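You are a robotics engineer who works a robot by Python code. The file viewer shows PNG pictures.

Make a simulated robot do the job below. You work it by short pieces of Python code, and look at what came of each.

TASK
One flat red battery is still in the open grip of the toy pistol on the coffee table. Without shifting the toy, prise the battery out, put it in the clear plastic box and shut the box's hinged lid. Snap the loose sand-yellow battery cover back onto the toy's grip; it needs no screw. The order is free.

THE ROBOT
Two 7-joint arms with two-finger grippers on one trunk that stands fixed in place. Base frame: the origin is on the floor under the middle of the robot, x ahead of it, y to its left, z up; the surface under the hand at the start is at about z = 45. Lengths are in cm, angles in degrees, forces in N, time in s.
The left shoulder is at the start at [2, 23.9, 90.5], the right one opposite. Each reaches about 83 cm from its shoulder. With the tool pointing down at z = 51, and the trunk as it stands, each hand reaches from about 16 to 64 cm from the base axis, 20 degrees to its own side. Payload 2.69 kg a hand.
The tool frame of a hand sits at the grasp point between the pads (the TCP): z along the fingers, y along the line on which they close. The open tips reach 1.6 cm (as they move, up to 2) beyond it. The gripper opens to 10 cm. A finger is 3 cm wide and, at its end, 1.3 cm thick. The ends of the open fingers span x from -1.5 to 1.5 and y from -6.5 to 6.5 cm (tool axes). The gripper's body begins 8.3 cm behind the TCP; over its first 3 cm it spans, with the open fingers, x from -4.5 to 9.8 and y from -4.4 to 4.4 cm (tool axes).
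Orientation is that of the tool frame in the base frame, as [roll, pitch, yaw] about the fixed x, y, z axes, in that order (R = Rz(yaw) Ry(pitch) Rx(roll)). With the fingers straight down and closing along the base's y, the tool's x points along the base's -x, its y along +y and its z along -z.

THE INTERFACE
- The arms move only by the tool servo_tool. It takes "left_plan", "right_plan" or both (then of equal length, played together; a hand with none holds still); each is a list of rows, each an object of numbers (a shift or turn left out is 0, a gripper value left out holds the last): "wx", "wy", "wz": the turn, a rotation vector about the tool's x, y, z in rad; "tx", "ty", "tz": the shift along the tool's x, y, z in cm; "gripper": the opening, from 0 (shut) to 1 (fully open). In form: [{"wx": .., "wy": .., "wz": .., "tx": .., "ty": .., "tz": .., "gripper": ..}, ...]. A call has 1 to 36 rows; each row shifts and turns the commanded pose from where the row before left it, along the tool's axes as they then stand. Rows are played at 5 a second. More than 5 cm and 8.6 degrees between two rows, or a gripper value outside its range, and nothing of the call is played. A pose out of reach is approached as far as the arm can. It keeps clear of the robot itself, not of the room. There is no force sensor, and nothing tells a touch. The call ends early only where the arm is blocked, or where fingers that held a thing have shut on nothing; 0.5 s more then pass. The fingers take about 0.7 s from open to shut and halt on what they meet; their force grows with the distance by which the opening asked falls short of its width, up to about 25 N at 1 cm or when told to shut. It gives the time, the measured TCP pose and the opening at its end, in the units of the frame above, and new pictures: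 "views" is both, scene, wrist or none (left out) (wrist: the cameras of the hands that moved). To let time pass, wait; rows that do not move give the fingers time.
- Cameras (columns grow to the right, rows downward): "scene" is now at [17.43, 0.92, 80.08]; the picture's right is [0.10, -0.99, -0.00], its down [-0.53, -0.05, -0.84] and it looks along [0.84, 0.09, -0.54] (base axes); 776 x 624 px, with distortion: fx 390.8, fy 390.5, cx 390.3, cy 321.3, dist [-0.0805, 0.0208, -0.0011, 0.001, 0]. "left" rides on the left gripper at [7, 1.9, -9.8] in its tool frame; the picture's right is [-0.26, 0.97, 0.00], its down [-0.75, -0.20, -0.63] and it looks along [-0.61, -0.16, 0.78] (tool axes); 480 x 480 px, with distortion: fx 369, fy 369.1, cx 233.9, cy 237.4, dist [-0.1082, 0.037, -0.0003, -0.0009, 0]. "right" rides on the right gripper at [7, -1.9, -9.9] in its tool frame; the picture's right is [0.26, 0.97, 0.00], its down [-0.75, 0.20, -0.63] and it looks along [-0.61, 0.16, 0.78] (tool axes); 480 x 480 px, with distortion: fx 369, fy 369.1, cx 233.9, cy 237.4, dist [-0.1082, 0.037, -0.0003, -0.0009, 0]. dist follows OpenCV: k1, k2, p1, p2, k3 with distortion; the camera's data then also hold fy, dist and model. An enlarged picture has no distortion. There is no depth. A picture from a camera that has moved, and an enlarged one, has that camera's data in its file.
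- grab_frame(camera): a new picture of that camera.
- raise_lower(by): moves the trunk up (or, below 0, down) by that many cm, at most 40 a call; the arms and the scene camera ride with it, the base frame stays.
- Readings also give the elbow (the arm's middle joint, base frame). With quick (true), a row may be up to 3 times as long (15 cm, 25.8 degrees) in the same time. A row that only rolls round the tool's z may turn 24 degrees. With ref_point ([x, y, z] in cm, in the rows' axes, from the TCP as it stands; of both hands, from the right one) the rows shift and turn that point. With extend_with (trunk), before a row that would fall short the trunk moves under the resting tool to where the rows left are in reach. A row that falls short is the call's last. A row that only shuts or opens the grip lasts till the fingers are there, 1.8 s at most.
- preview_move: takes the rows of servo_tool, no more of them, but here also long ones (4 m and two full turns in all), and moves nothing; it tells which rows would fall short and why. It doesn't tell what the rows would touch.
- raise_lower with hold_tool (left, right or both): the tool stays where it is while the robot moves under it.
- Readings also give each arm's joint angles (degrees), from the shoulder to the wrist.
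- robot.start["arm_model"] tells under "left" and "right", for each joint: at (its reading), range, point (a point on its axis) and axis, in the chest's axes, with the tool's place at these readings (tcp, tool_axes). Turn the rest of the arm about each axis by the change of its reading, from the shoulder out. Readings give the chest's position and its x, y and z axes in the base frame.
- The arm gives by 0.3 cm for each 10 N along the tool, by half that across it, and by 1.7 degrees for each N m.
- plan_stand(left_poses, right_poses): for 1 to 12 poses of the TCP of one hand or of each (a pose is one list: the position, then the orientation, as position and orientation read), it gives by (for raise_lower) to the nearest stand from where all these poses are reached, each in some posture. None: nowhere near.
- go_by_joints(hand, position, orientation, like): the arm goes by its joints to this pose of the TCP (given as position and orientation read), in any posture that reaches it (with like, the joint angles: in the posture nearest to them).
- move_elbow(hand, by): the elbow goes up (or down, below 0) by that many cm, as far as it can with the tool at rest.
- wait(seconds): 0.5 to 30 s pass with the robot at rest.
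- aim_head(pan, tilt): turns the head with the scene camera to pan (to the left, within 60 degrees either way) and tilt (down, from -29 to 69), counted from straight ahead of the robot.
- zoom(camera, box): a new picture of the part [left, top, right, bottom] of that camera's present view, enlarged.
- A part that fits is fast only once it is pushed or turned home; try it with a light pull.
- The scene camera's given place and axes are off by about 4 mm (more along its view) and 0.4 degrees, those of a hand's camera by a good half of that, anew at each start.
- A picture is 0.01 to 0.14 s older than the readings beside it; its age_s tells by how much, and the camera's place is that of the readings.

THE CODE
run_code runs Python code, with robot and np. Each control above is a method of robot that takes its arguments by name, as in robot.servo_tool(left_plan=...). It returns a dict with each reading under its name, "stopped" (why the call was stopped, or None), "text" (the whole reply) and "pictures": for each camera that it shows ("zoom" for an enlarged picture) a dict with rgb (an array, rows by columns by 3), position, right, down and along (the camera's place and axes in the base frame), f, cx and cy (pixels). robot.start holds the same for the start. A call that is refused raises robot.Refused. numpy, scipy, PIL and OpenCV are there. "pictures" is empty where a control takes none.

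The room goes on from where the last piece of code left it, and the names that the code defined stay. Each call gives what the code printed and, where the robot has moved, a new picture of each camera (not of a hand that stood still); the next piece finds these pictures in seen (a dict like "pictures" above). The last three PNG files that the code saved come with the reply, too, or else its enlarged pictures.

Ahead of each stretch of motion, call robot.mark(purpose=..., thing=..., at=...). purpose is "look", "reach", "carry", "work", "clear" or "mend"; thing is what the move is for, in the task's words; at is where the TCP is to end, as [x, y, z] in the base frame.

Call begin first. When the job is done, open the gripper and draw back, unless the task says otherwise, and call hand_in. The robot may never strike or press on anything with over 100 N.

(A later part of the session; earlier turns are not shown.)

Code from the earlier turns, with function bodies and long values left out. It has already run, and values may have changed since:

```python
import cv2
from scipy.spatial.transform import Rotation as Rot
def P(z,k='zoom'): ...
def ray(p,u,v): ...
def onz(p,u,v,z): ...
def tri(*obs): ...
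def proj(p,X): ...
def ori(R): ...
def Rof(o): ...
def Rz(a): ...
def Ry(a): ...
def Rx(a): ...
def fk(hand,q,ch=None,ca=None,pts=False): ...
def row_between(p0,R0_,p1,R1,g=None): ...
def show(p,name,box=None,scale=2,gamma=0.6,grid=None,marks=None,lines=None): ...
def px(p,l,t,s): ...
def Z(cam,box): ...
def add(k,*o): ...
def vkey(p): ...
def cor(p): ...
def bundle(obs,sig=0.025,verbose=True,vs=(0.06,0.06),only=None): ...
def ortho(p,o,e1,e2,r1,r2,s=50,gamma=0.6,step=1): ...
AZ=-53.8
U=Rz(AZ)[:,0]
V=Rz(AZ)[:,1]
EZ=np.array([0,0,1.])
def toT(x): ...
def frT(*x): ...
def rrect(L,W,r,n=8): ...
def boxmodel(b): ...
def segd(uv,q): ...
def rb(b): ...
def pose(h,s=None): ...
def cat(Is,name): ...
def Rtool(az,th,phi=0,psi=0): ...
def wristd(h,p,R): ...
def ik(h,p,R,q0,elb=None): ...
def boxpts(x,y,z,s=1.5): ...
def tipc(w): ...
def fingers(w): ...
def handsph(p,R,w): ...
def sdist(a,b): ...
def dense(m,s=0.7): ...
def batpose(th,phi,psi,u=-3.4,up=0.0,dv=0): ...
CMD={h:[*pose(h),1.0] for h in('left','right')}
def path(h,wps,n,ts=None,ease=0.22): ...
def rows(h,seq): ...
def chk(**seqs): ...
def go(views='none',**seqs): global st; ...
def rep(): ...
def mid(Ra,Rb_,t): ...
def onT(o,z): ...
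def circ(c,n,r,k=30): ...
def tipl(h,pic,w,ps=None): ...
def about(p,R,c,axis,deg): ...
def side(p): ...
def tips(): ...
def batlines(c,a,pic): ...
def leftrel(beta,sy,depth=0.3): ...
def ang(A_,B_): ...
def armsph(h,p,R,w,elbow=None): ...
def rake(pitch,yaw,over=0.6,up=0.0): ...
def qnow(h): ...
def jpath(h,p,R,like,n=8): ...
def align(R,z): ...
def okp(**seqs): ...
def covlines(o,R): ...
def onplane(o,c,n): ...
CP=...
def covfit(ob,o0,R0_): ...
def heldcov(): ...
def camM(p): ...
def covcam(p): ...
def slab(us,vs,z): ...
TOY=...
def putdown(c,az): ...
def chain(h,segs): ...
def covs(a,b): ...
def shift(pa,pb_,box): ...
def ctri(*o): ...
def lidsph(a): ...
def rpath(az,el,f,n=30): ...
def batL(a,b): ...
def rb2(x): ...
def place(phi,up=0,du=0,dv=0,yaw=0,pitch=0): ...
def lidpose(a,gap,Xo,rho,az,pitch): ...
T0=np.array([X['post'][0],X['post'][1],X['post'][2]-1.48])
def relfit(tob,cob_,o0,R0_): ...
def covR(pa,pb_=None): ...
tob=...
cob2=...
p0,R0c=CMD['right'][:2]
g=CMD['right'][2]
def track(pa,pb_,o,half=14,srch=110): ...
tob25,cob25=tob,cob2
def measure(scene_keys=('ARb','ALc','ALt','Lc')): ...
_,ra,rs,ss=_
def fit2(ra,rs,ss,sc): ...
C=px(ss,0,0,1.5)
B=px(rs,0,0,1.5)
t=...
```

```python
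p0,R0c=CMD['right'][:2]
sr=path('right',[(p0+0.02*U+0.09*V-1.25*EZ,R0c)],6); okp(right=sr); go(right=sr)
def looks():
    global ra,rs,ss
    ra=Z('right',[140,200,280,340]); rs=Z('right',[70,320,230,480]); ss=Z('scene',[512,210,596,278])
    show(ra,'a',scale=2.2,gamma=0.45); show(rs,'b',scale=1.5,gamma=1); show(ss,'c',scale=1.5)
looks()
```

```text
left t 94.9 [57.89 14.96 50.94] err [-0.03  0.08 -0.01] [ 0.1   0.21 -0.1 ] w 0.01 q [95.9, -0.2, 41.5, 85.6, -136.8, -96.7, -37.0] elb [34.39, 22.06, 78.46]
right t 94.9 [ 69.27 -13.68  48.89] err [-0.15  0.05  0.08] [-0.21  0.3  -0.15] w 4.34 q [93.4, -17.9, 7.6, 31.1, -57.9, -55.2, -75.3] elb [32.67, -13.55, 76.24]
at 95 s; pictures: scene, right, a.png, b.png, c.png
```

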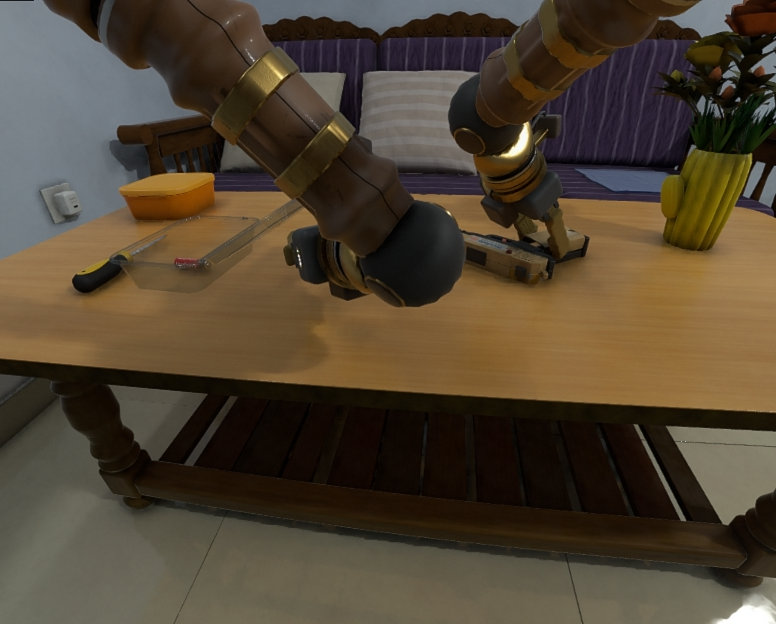

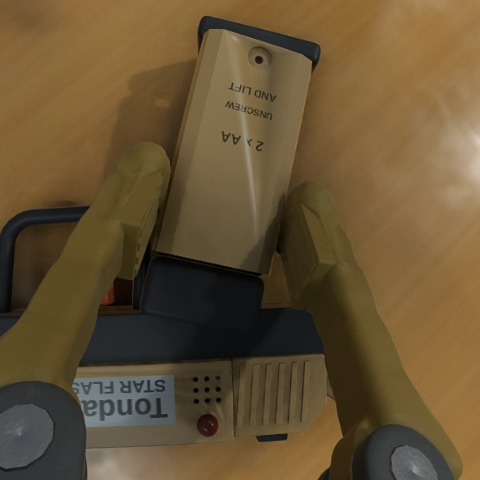

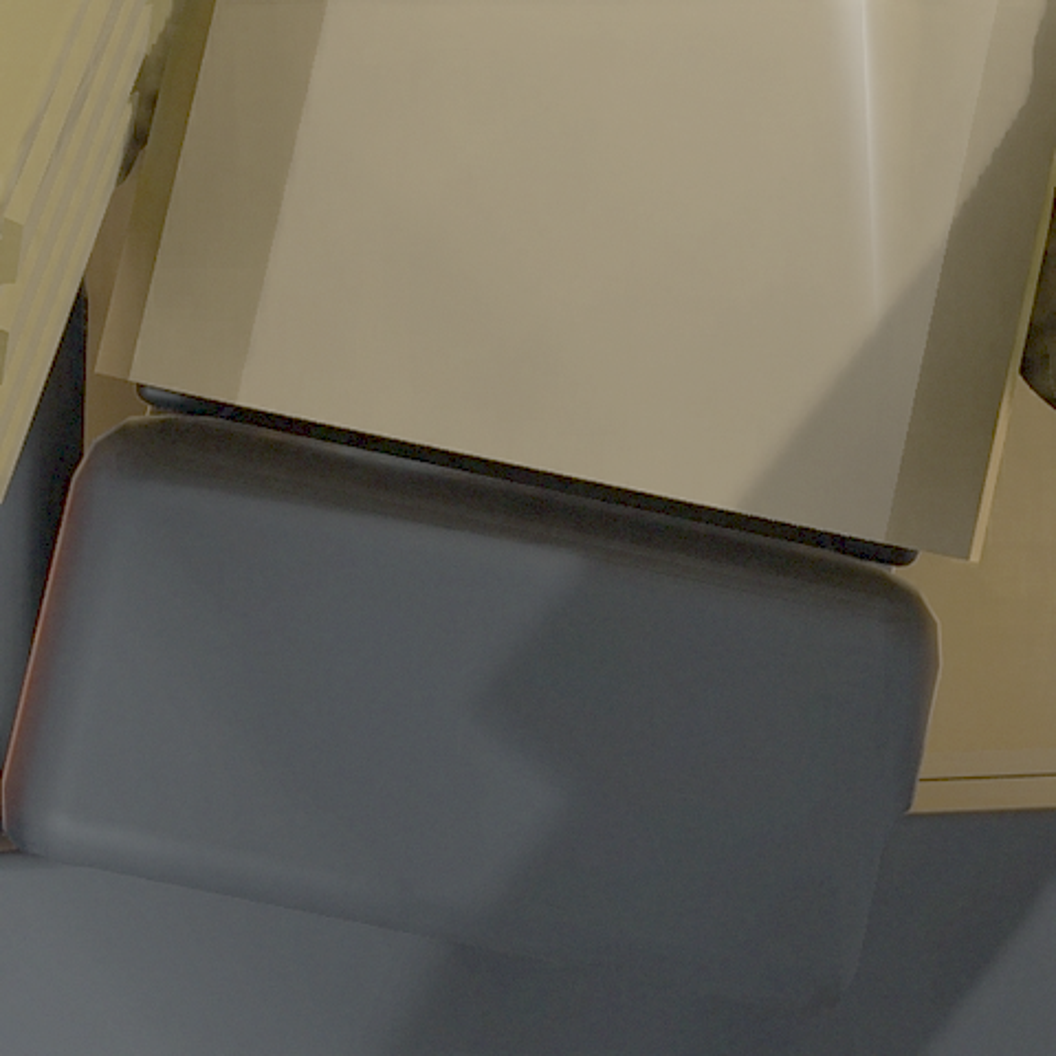

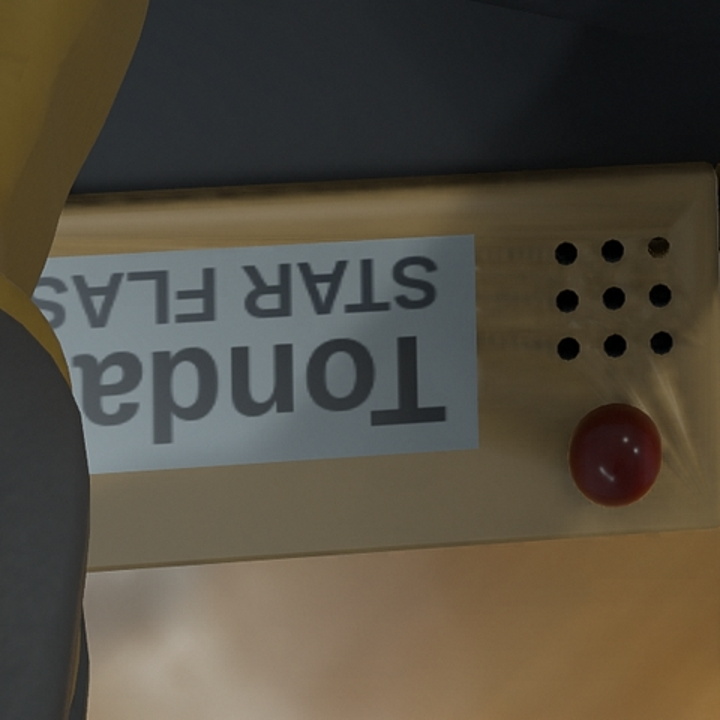

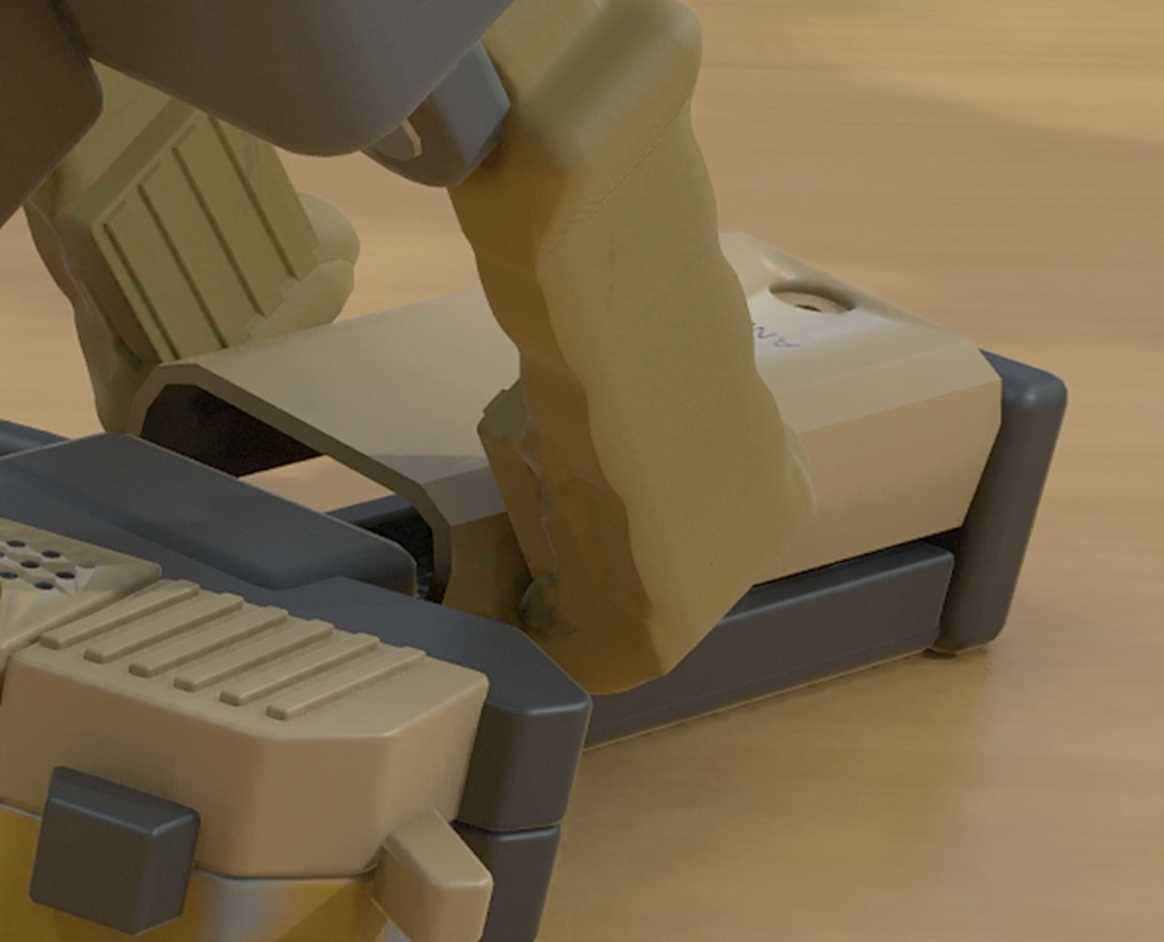

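```python
A=px(ra,0,0,2.2);B=px(rs,0,0,1.5);C=px(ss,0,0,1.5)
t=[('fwA',A(135,402)),('nwA',A(915,569)),('st3',B(474,234)),('st4',B(479,448)),('h0',B(614,298)),('h1',B(658,247)),('nw_out',C(952,555))]
o,Rc_=relfit(t,covR(ra)+[('ALc',C(451,525)),('ALt',C(422,483)),('Lb',C(961,525)),('Lc',C(1001,376)),('ARt',C(195,364))],*covcam(ra))
```

```text
res 1.4 [[-0.01  0.04  0.05  0.03 -0.09  0.04]
 [-0.04  0.01 -0.01 -0.12 -0.01  0.07]]
Lb [ 0.67 -2.09  0.38]
Rb [0.69 2.18 0.83]
ALb [-7.48 -2.05  0.38]
ARb [-7.46  2.22  0.83]
hole [ 0.03 -0.12  2.21]
roll,pitch,yaw [ 5.94 -0.   -0.28]
at 95 s; pictures: none, as the robot has not moved
```

```python
p0,R0c=CMD['right'][:2]
p1,R1=about(p0,R0c,frT(-3.4,0,1),EZ,0.15); p1=p1-0.03*U-0.045*V-0.38*EZ
sr=path('right',[(p1,R1)],3,ease=0); okp(right=sr); go(right=sr)
ss0=Z('scene',[512,210,596,278]); show(ss0,'a',scale=1.5)
ra0=Z('right',[140,200,280,340]); show(ra0,'b',scale=2.2,gamma=0.45)
```

```text
left t 95.8 [57.88 14.96 50.95] err [-0.04  0.08  0.  ] [ 0.06  0.18 -0.39] w 0.01 q [95.9, -0.2, 41.5, 85.6, -136.8, -96.7, -37.0] elb [34.39, 22.06, 78.46]
right t 95.8 [ 69.19 -13.71  48.58] err [-0.17  0.02  0.15] [-0.16  0.41 -0.57] w 4.34 q [92.8, -18.0, 7.5, 30.4, -57.9, -55.3, -75.4] elb [32.61, -13.6, 76.24]
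at 96 s; pictures: scene, a.png, b.png
```

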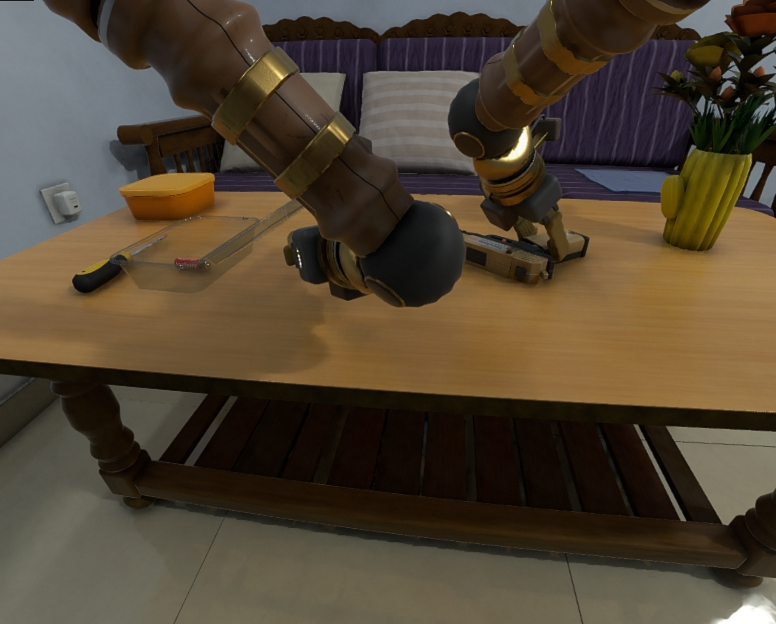

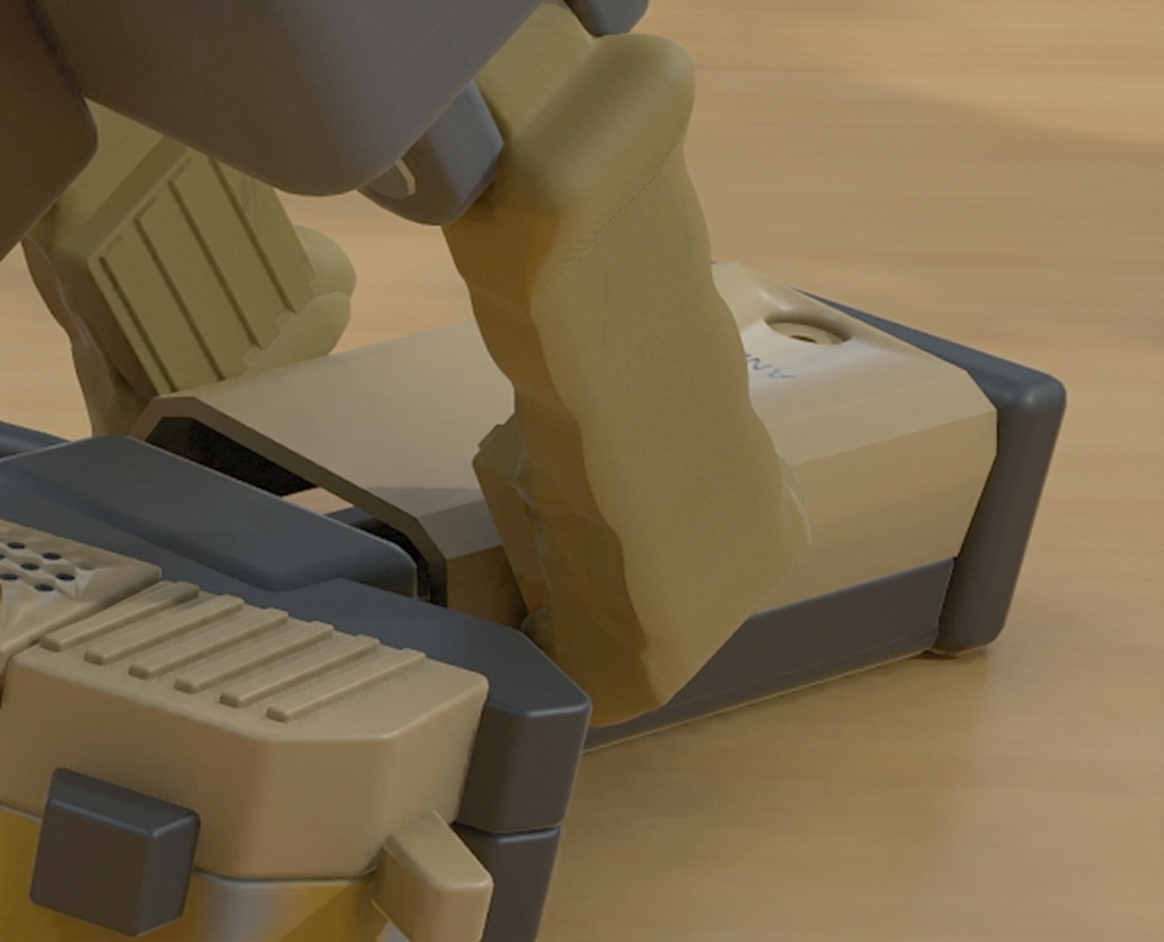

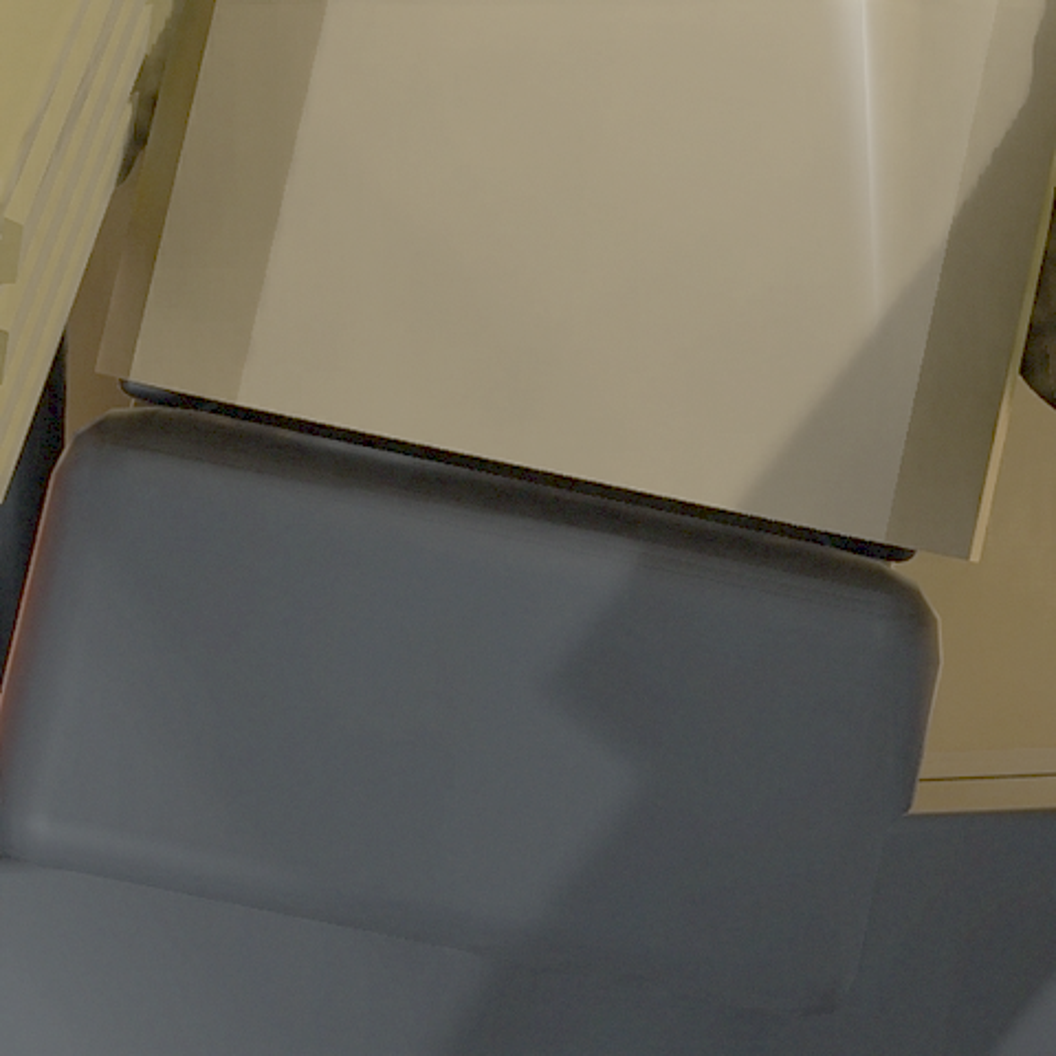

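```python
p0,R0c=CMD['right'][:2]
robot.mark(purpose='clear',thing='battery cover',at=list(p0))
go(right=[(p0,R0c,0.52)])
ss1=Z('scene',[512,210,596,278]); show(ss1,'a',scale=1.5)
ra1=Z('right',[130,200,280,350]); show(ra1,'b',scale=2,gamma=0.45)
rb1=Z('right',[180,0,330,150]); show(rb1,'c',scale=2)
```

```text
left t 96.3 [57.88 14.96 50.94] err [-0.04  0.08 -0.01] [ 0.1   0.21 -0.1 ] w 0.01 q [95.9, -0.2, 41.5, 85.6, -136.8, -96.7, -37.0] elb [34.39, 22.06, 78.46]
right t 96.3 [ 69.1  -13.75  48.44] err [-0.26 -0.02  0.01] [-0.36  0.55 -0.77] w 5.14 q [92.5, -18.0, 7.4, 30.1, -57.9, -55.6, -75.5] elb [32.59, -13.49, 75.52]
at 96 s; pictures: scene, right, a.png, b.png, c.png
```

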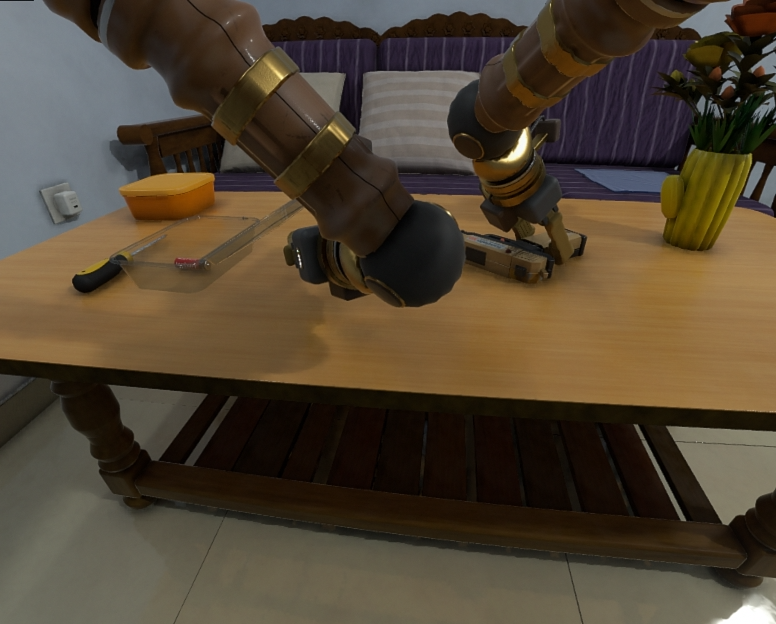

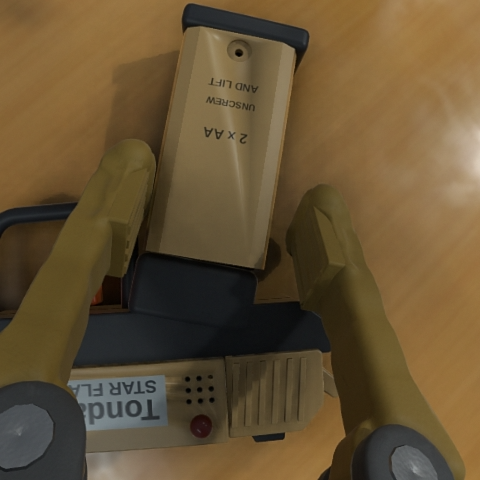

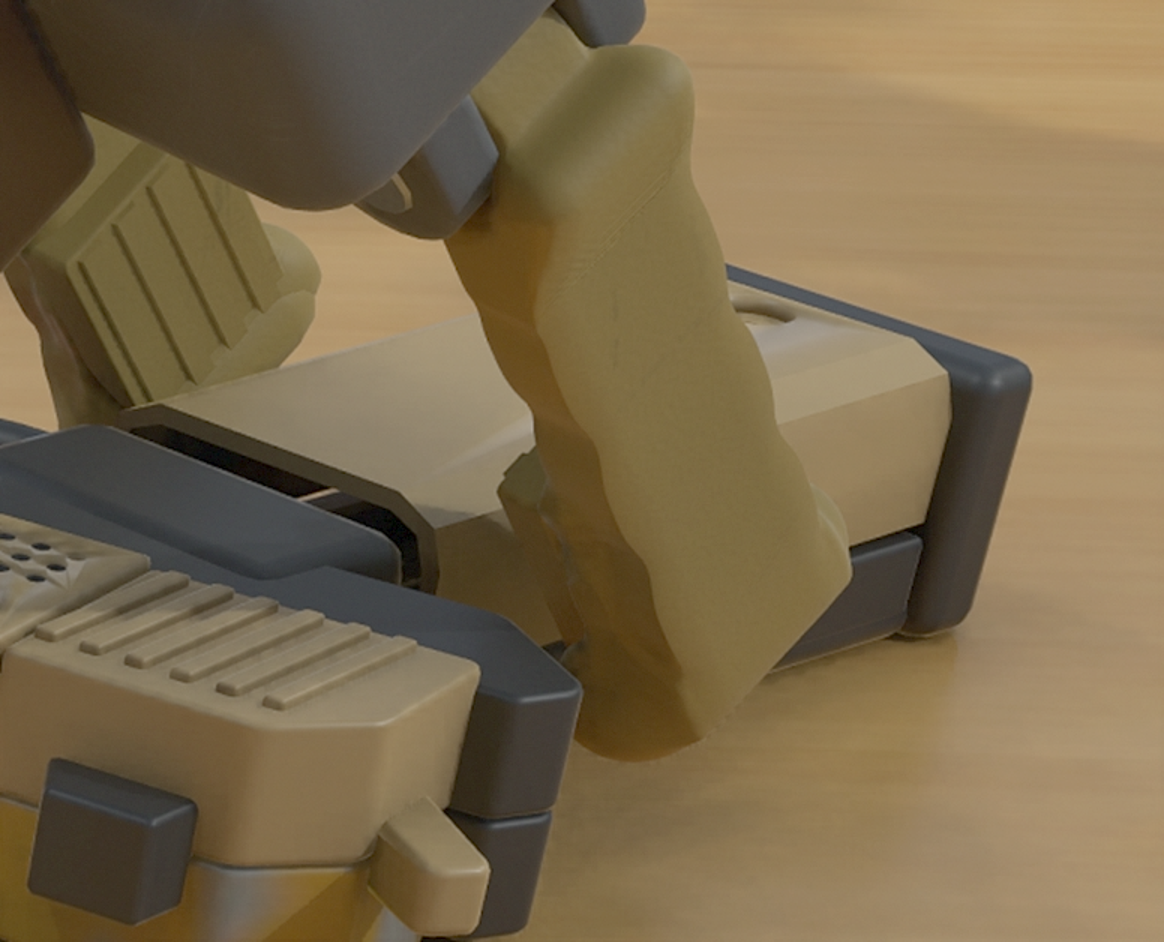

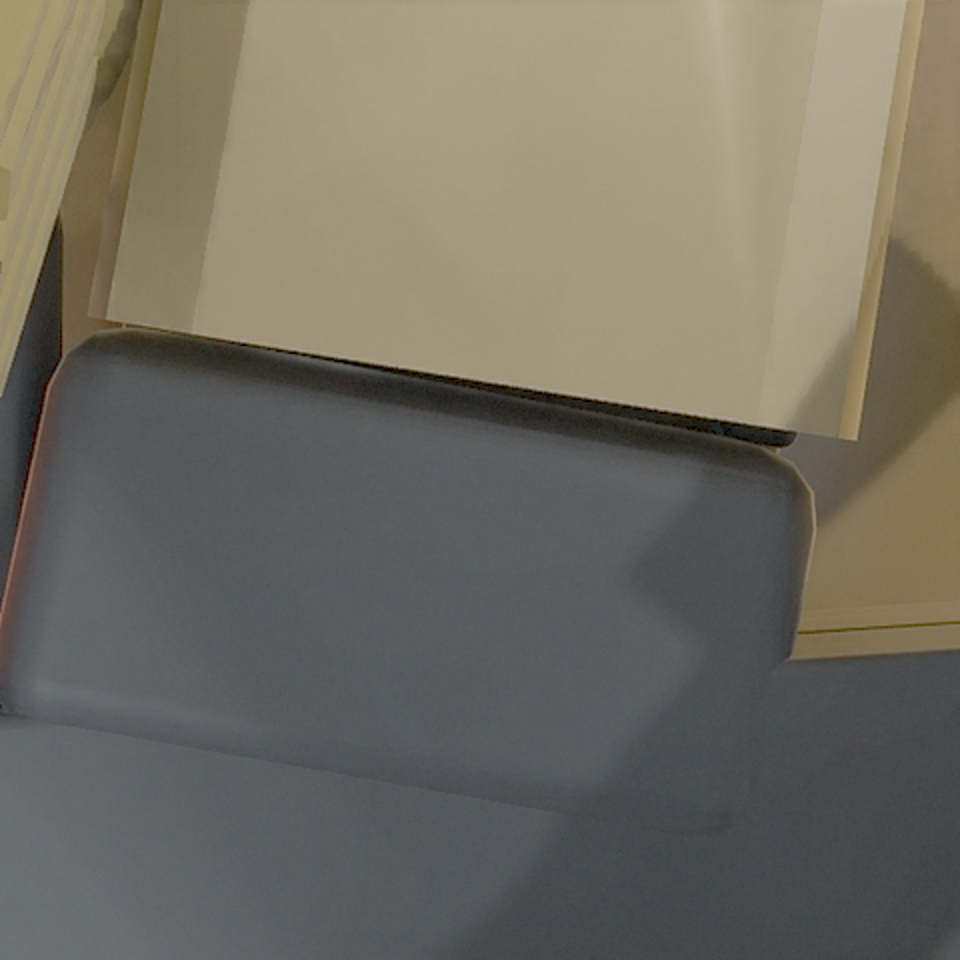

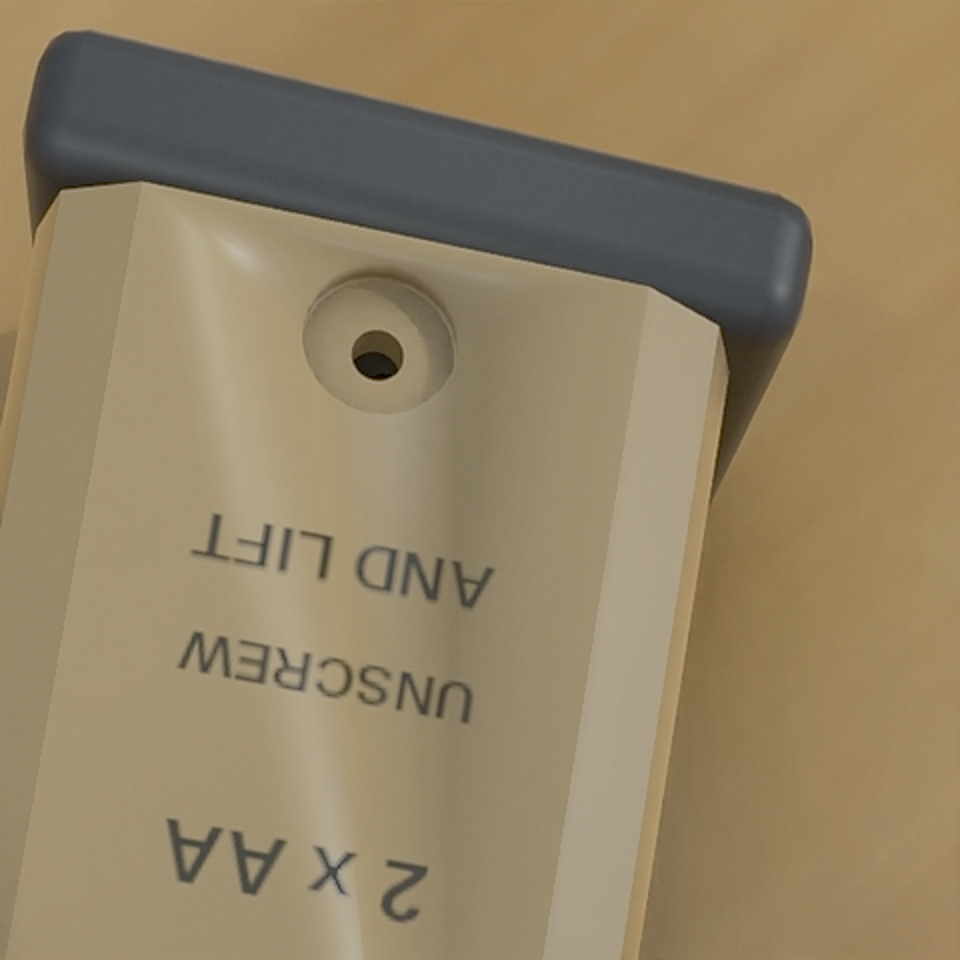

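```python
rs1=Z('right',[70,320,230,480]); show(rs1,'a',scale=1.5,gamma=1)
A=px(rb1,0,0,2);B=px(ra1,0,0,2);C=px(ss1,0,0,1.5)
cv_=[('Rc',A(61,189)),('Rt',A(142,181)),('Lt',A(649,287)),('Lc',A(720,326)),('hole',A(377,354)),('ARs',B(87,315)),('ARc',B(106,318)),('ARt',B(194,332)),('ALt',B(758,426)),('ALc',B(838,438)),('ALs',B(858,442))]
o,Rc_=covfit(cv_,o,Rc_); print([toT(o+Rc_@CP[k]) for k in('Lb','Rb','ALb','ARb')],Rot.from_matrix(Rz(AZ).T@Rc_@Rz(180)).as_euler('xyz',degrees=True))
print(onT(B(794,450),0))
p,R=pose('right'); y,z=tipc(5.14); print([toT(p+R@[-0.7,s*y,z]) for s in(1,-1)])
```

```text
fit res 0.025
[array([ 0.88, -1.72,  0.21]), array([0.68, 2.56, 0.22]), array([-7.26, -2.09,  0.24]), array([-7.46,  2.19,  0.25])] [0.13 0.19 2.6 ]
[-7.38 -1.95  0.  ]
[array([-5.9 , -3.53,  0.67]), array([-5.99,  3.13,  1.33])]
at 96 s; pictures: a.png
```

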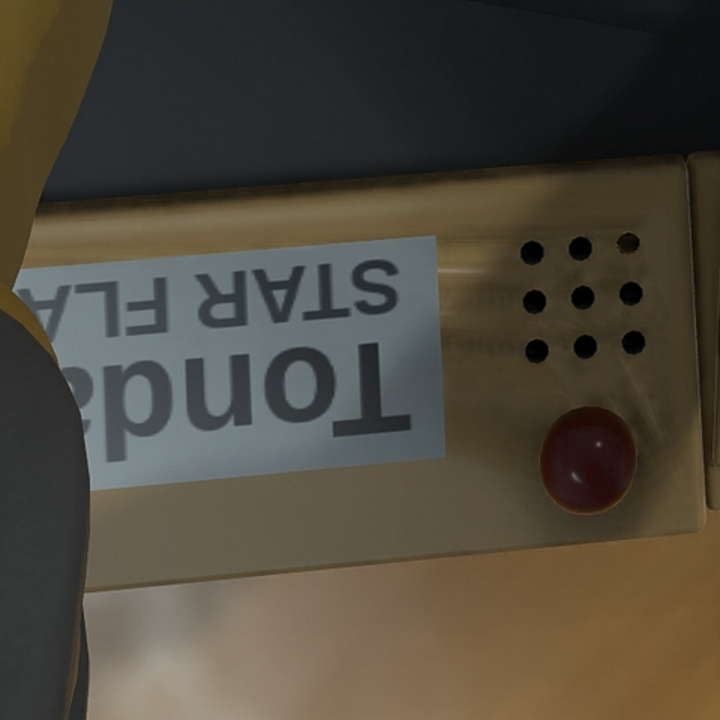

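```python
p0,R0c=CMD['right'][:2]
Rp_=Rtool(AZ,45,0.5,19); fwd=Rz(AZ+19)[:,0]
ctr=o+Rc_@[4.075,0,1.81]; ERR=np.array([-0.2,0.02,0.08])
pcn=ctr+EZ*0.85-Rp_@[-0.7,0,1.0]-ERR; pend=pcn-0.68*EZ+0.13*fwd
print(wristd('right',pend,Rp_))
COVD=np.array([[c,y,z] for c in np.linspace(0,8.15,22) for y,z in[(-2.14,.3),(-2.14,1.15),(-1.98,1.58),(-1.5,1.81),(-.75,1.81),(0,1.81),(.75,1.81),(1.5,1.81),(1.98,1.58),(2.14,1.15),(2.14,.3)]]); CS=np.c_[o+COVD@Rc_.T,np.zeros(len(COVD))]
s1=path('right',[(p0+1.2*EZ+0.3*V+0.4*U,R0c,0.52),(p0+2.5*EZ+0.4*V+1.0*U,mid(R0c,Rp_,0.3),0.5),(pcn+0.9*EZ,Rp_,0.0),(pcn+0.1*EZ,Rp_,0.0)],13,ts=[0.17,0.38,0.8,1],ease=0.15)
sr=s1+[(pcn+(pend-pcn)*t,Rp_,0.0) for t in(0.15,0.45,0.75,1,1)]
print(np.array([sdist(handsph(a,b,c*10),CS) for a,b,c in sr]).round(2))
chk(right=sr)
```

```text
61.42339062251876
[ 0.4   0.33  0.33  0.57  0.93  0.82  0.69  0.71  0.82  0.86  0.58  0.21
  0.09 -0.11 -0.29 -0.47 -0.58 -0.58]
right 18 max step 0.75 3.64 wrist 62.93
every row is in reach
arm-arm [ 7.   7.2  7.5  7.9  8.2  8.6  9.1  9.7 10.2 10.4 10.3 10.3 10.3 10.3
 10.2 10.1 10.  10. ]
right box [15.  15.2 15.5 16.1 16.6 17.1 17.8 18.4 18.9 19.1 19.  18.8 18.8 18.7
 18.7 18.6 18.6 18.6] low 46.1
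at 96 s; pictures: scene
```

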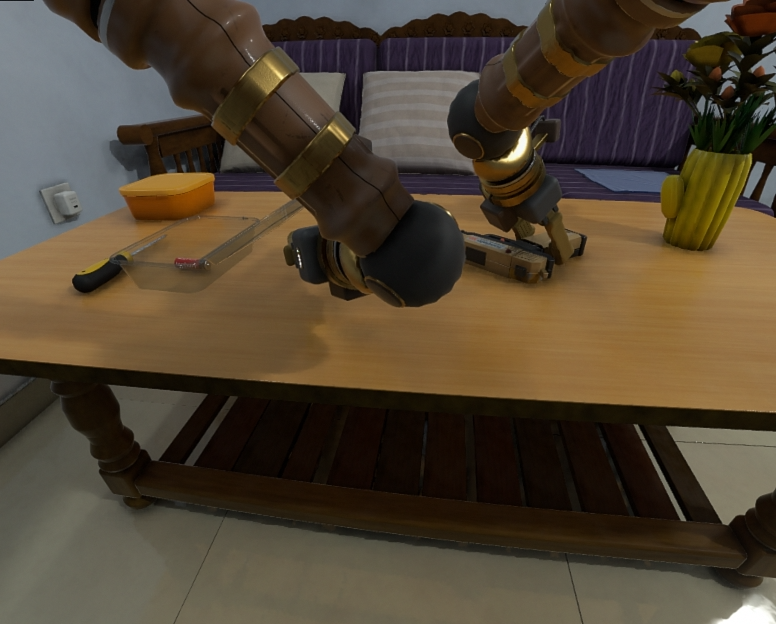

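```python
Rp_=Rtool(AZ,45,0.5,15); fwd=Rz(AZ+15)[:,0]
pcn=ctr+EZ*0.85-Rp_@[-0.7,0,1.0]-ERR; pend=pcn-0.68*EZ+0.13*fwd
s1=path('right',[(p0+1.2*EZ+0.3*V+0.4*U,R0c,0.52),(p0+2.5*EZ+0.4*V+1.0*U,mid(R0c,Rp_,0.3),0.52),(pcn+0.9*EZ,Rp_,0.0),(pcn+0.1*EZ,Rp_,0.0)],13,ts=[0.17,0.38,0.78,1],ease=0.15)
sr=[(a,b,0.0 if c<0.13 else c) for a,b,c in s1]+[(pcn+(pend-pcn)*t,Rp_,0.0) for t in(0.15,0.45,0.75,1,1)]
okp(right=sr)
robot.mark(purpose='work',thing='battery cover',at=list(pend))
go(right=sr)
ss2=Z('scene',[512,210,596,278]); show(ss2,'a',scale=1.5)
ra2=Z('right',[100,60,420,380]); show(ra2,'b',scale=2)
```

```text
left t 100.1 [57.86 14.97 50.97] err [-0.06  0.09  0.02] [ 0.18  0.02 -0.29] w 0.01 q [95.9, -0.2, 41.5, 85.6, -136.8, -96.7, -37.0] elb [34.39, 22.06, 78.46]
right t 100.1 [ 71.11 -15.68  49.92] err [-0.31  0.08  0.49] [-0.02  0.18 -0.45] w 0.01 q [97.2, -15.5, 5.9, 38.2, -61.3, -45.7, -85.2] elb [33.25, -15.14, 78.23]
at 100 s; pictures: scene, right, a.png, b.png
```

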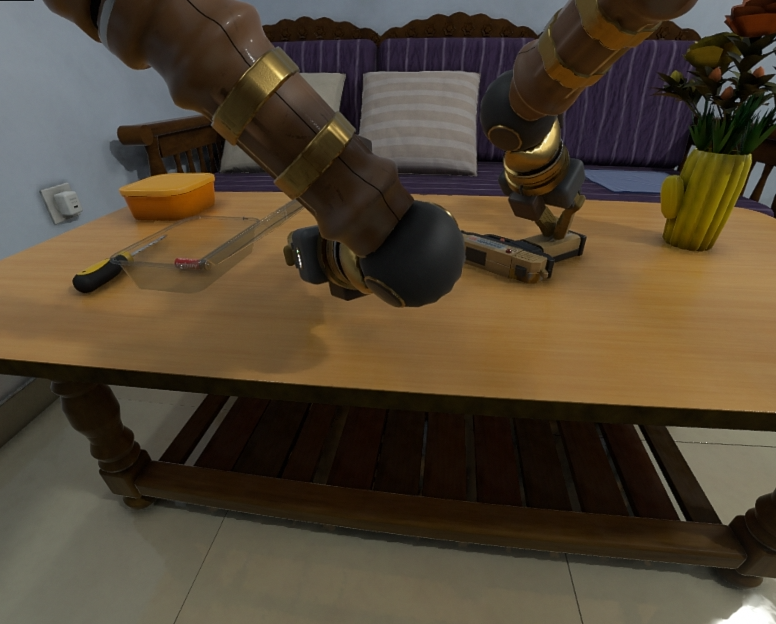

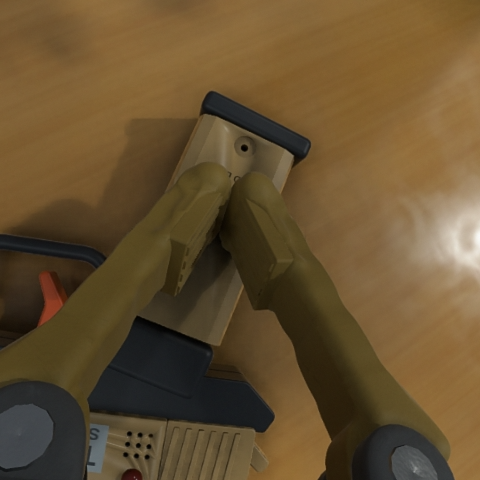

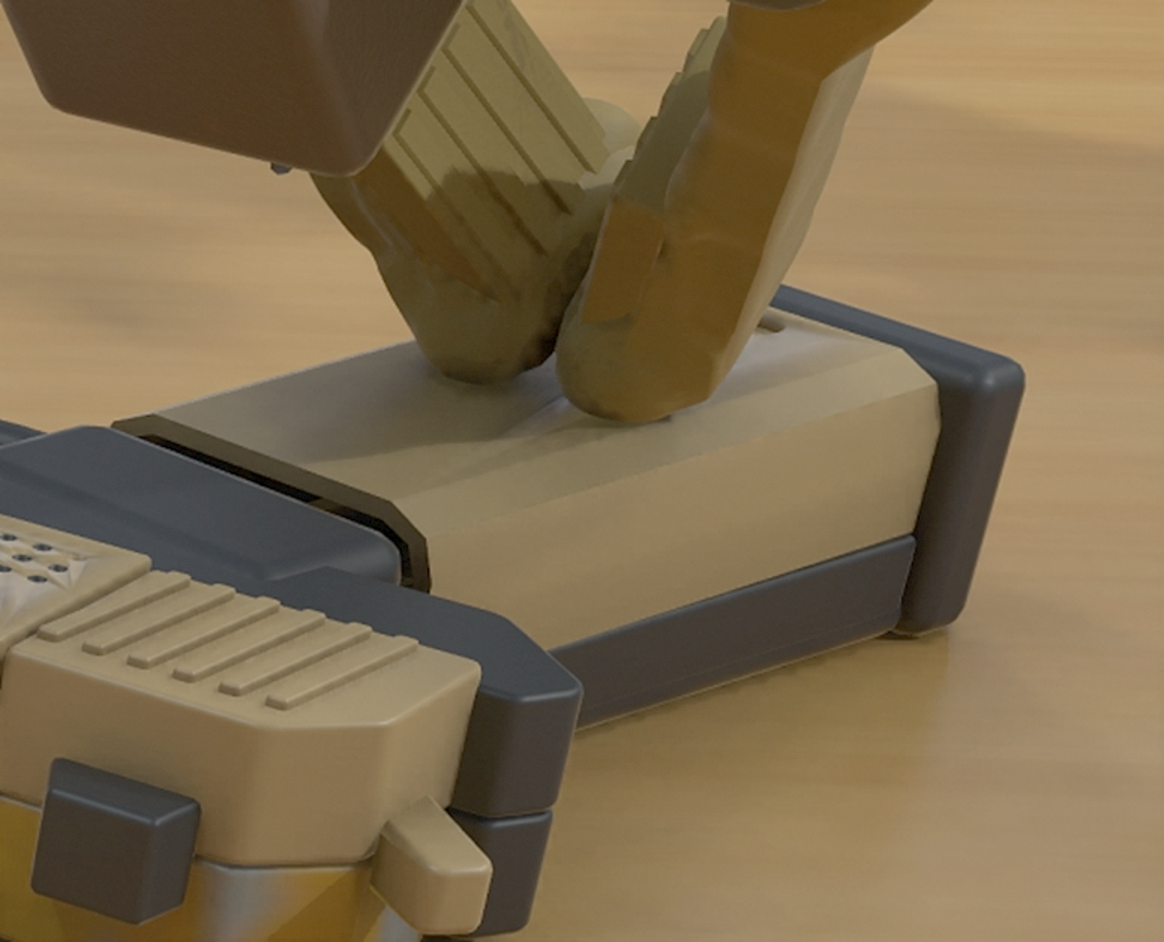

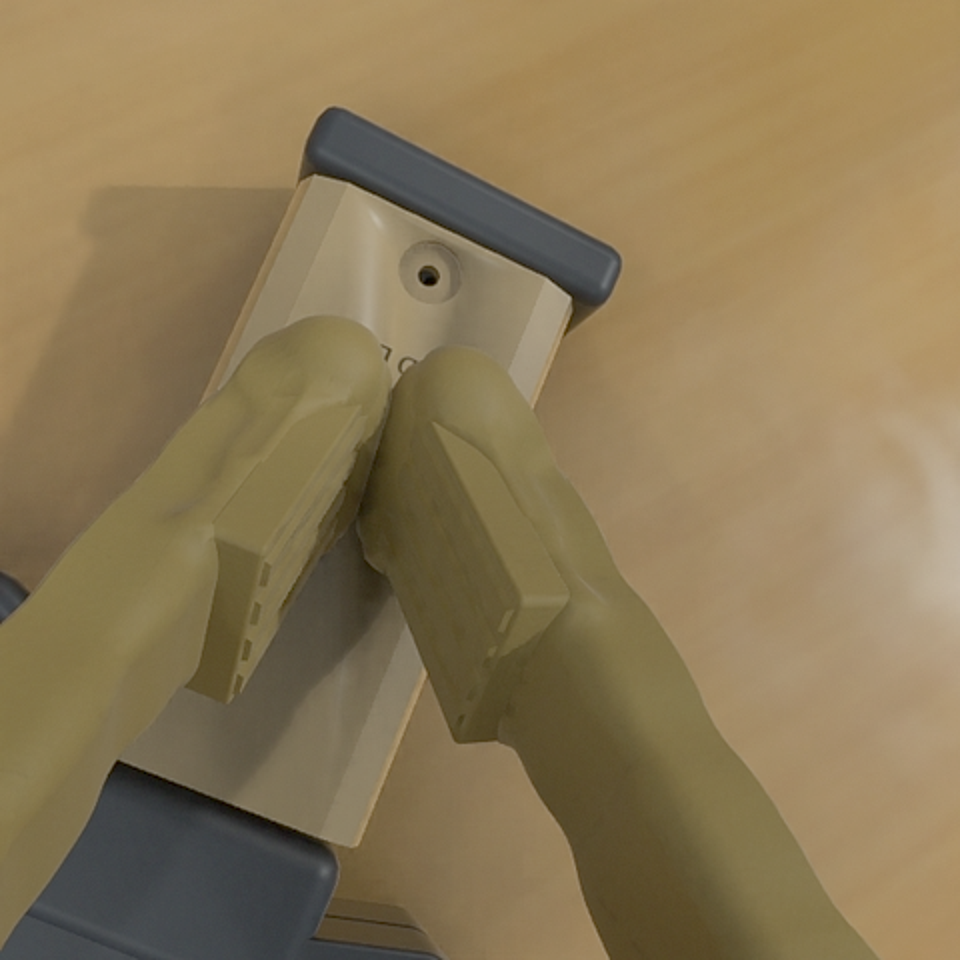

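```python
A=px(ra2,0,0,2)
o,Rc_=covfit([('hole',A(428,275)),('Rc',A(315,174)),('Rt',A(349,182)),('Lt',A(547,278)),('Lc',A(570,296)),('ALc',A(352,846)),('ALt',A(317,836))],o,Rc_)
e=Rot.from_matrix(Rz(AZ).T@Rc_@Rz(180)).as_euler('xyz',degrees=True); print([toT(o+Rc_@CP[k]) for k in('Lb','Rb','ALb','ARb')],e)
AZ2=AZ+e[2]; cg=o+Rc_@[5.2,0,0.85]; cg[2]=T0[2]+0.85
for phi,psi in[(6,1),(6,2),(6,3),(5.5,3.5)]:
    Rq=Rtool(AZ2,45,phi,psi); pq=cg-Rq@[-0.7,0,1.2]-ERR; print(phi,psi,wristd('right',pq,Rq),sdist(handsph(pq+ERR,Rq,5.4),TOY))
Rq=Rtool(AZ2,45,6,2); pq=cg-Rq@[-0.7,0,1.2]-ERR
CS=np.c_[o+COVD@Rc_.T,np.zeros(len(COVD))]
sr=path('right',[(pcn+0.4*EZ,Rp_,0.0),(pq+2.6*EZ+0.4*U,mid(Rp_,Rq,0.7),0.54),(pq+1.9*EZ,Rq,0.54)],10,ts=[0.3,0.8,1],ease=0.15)
print(np.array([sdist(handsph(a+ERR,b,c*10),CS) for a,b,c in sr]).round(2))
okp(right=sr)
robot.mark(purpose='reach',thing='battery cover',at=list(pq))
go(right=sr)
ss3=Z('scene',[512,210,596,278]); show(ss3,'a',scale=1.5)
ra3=Z('right',[80,40,380,340]); show(ra3,'b',scale=2)
```

```text
fit res 0.024
[array([ 0.84, -1.39,  0.04]), array([0.64, 2.9 , 0.03]), array([-7.3 , -1.77,  0.14]), array([-7.5 ,  2.52,  0.13])] [-0.16  0.71  2.65]
6 1 63.409719730658345 -0.1022344196314039
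6 2 63.18366705620669 -0.10934042320532023
6 3 62.95954909221134 -0.11408888777285242
5.5 3.5 62.967450224097625 -0.10506110000886337
[-0.21  0.25  0.58  0.6   0.71  0.95  1.16  1.29  0.95  0.85]
left t 102.6 [57.89 14.96 50.94] err [-0.03  0.08 -0.01] [ 0.1   0.21 -0.2 ] w 0.01 q [95.9, -0.2, 41.5, 85.6, -136.8, -96.7, -37.0] elb [34.39, 22.06, 78.46]
right t 102.6 [ 70.54 -14.4   50.16] err [-0.16  0.13  0.05] [-0.03  0.39 -0.5 ] w 5.4 q [93.9, -17.9, 5.4, 30.7, -58.3, -53.4, -77.3] elb [32.91, -13.56, 76.68]
at 103 s; pictures: scene, right, a.png, b.png
```

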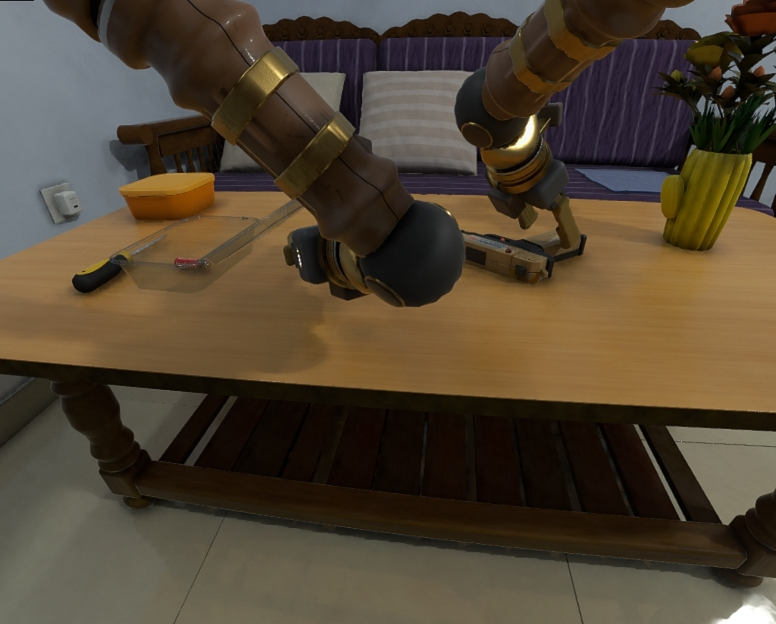

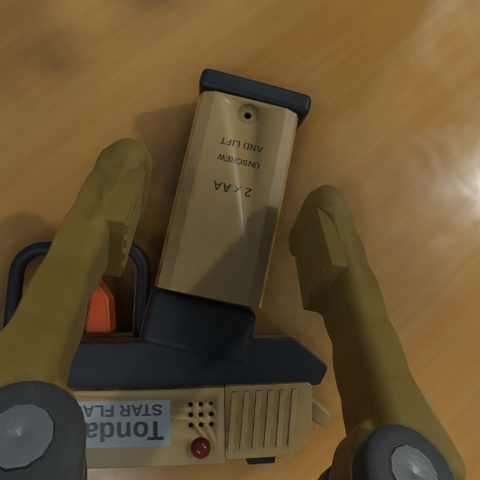

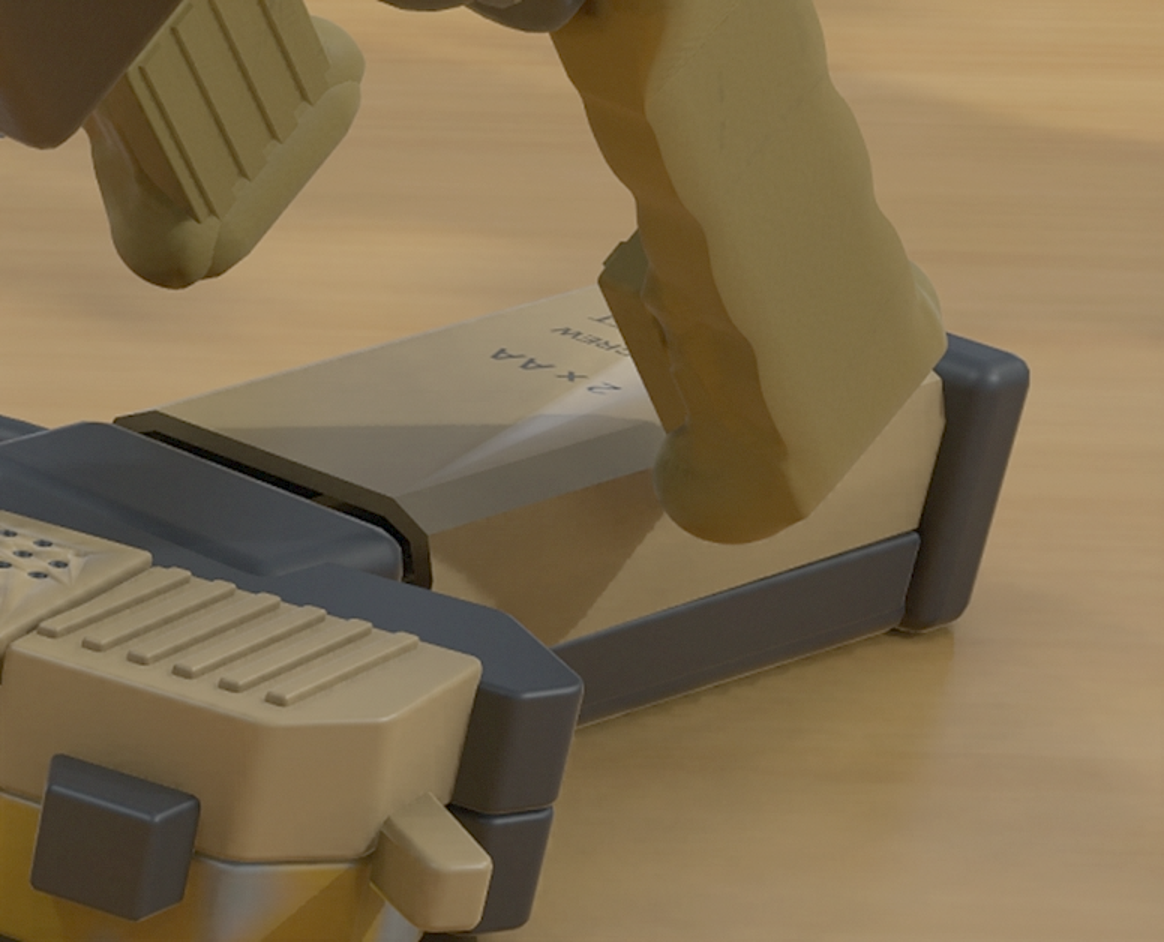

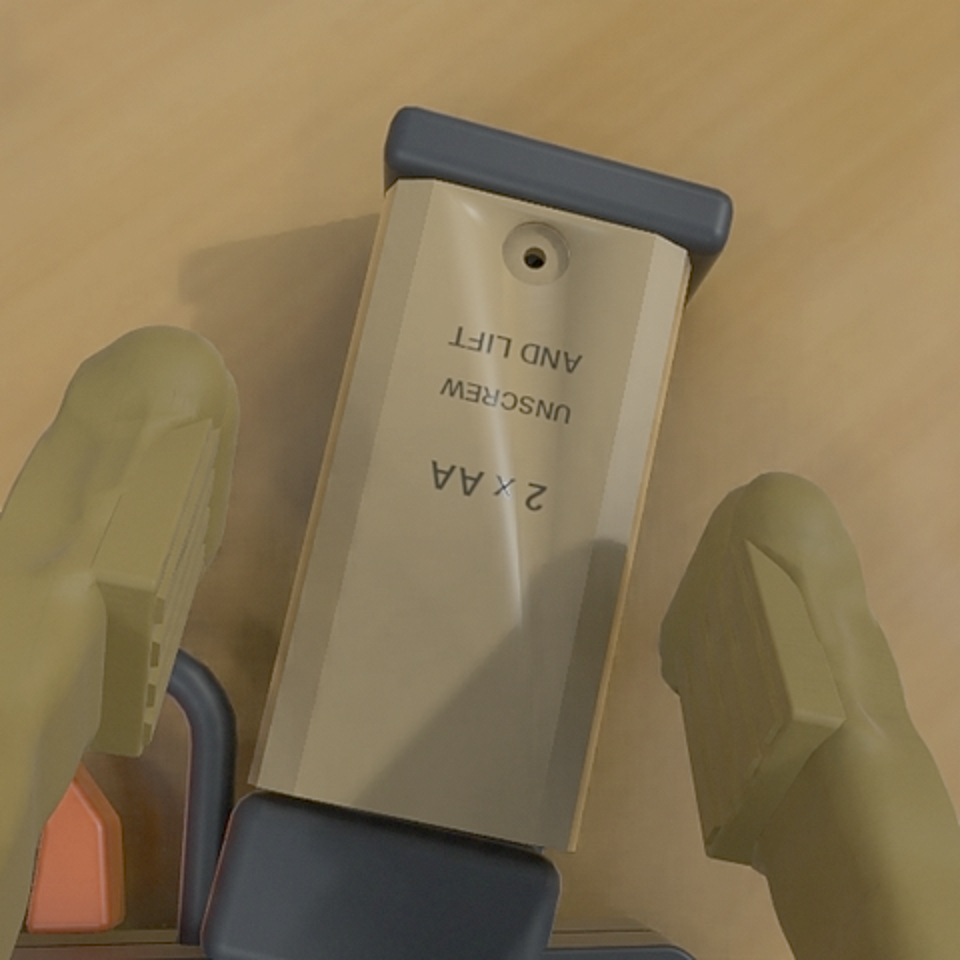

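```python
sa=Z('scene',[0,0,776,624]); show(sa,'s_all',scale=1.5,gamma=0.7)
ra=Z('right',[0,0,480,480]); show(ra,'r_all',scale=2,gamma=0.7,lines=covlines(o,Rc_))
uv=proj(cor(sa),np.array([cg]))[0]; print(uv, sa['rgb'].shape, ra['rgb'].shape)
sb=Z('scene',[480,260,640,390]); show(sb,'s_toy',scale=1.5,gamma=0.7)
```

```text
[535.09 248.55] (628, 776, 3) (480, 480, 3)
at 103 s; pictures: s_all.png, r_all.png, s_toy.png
```

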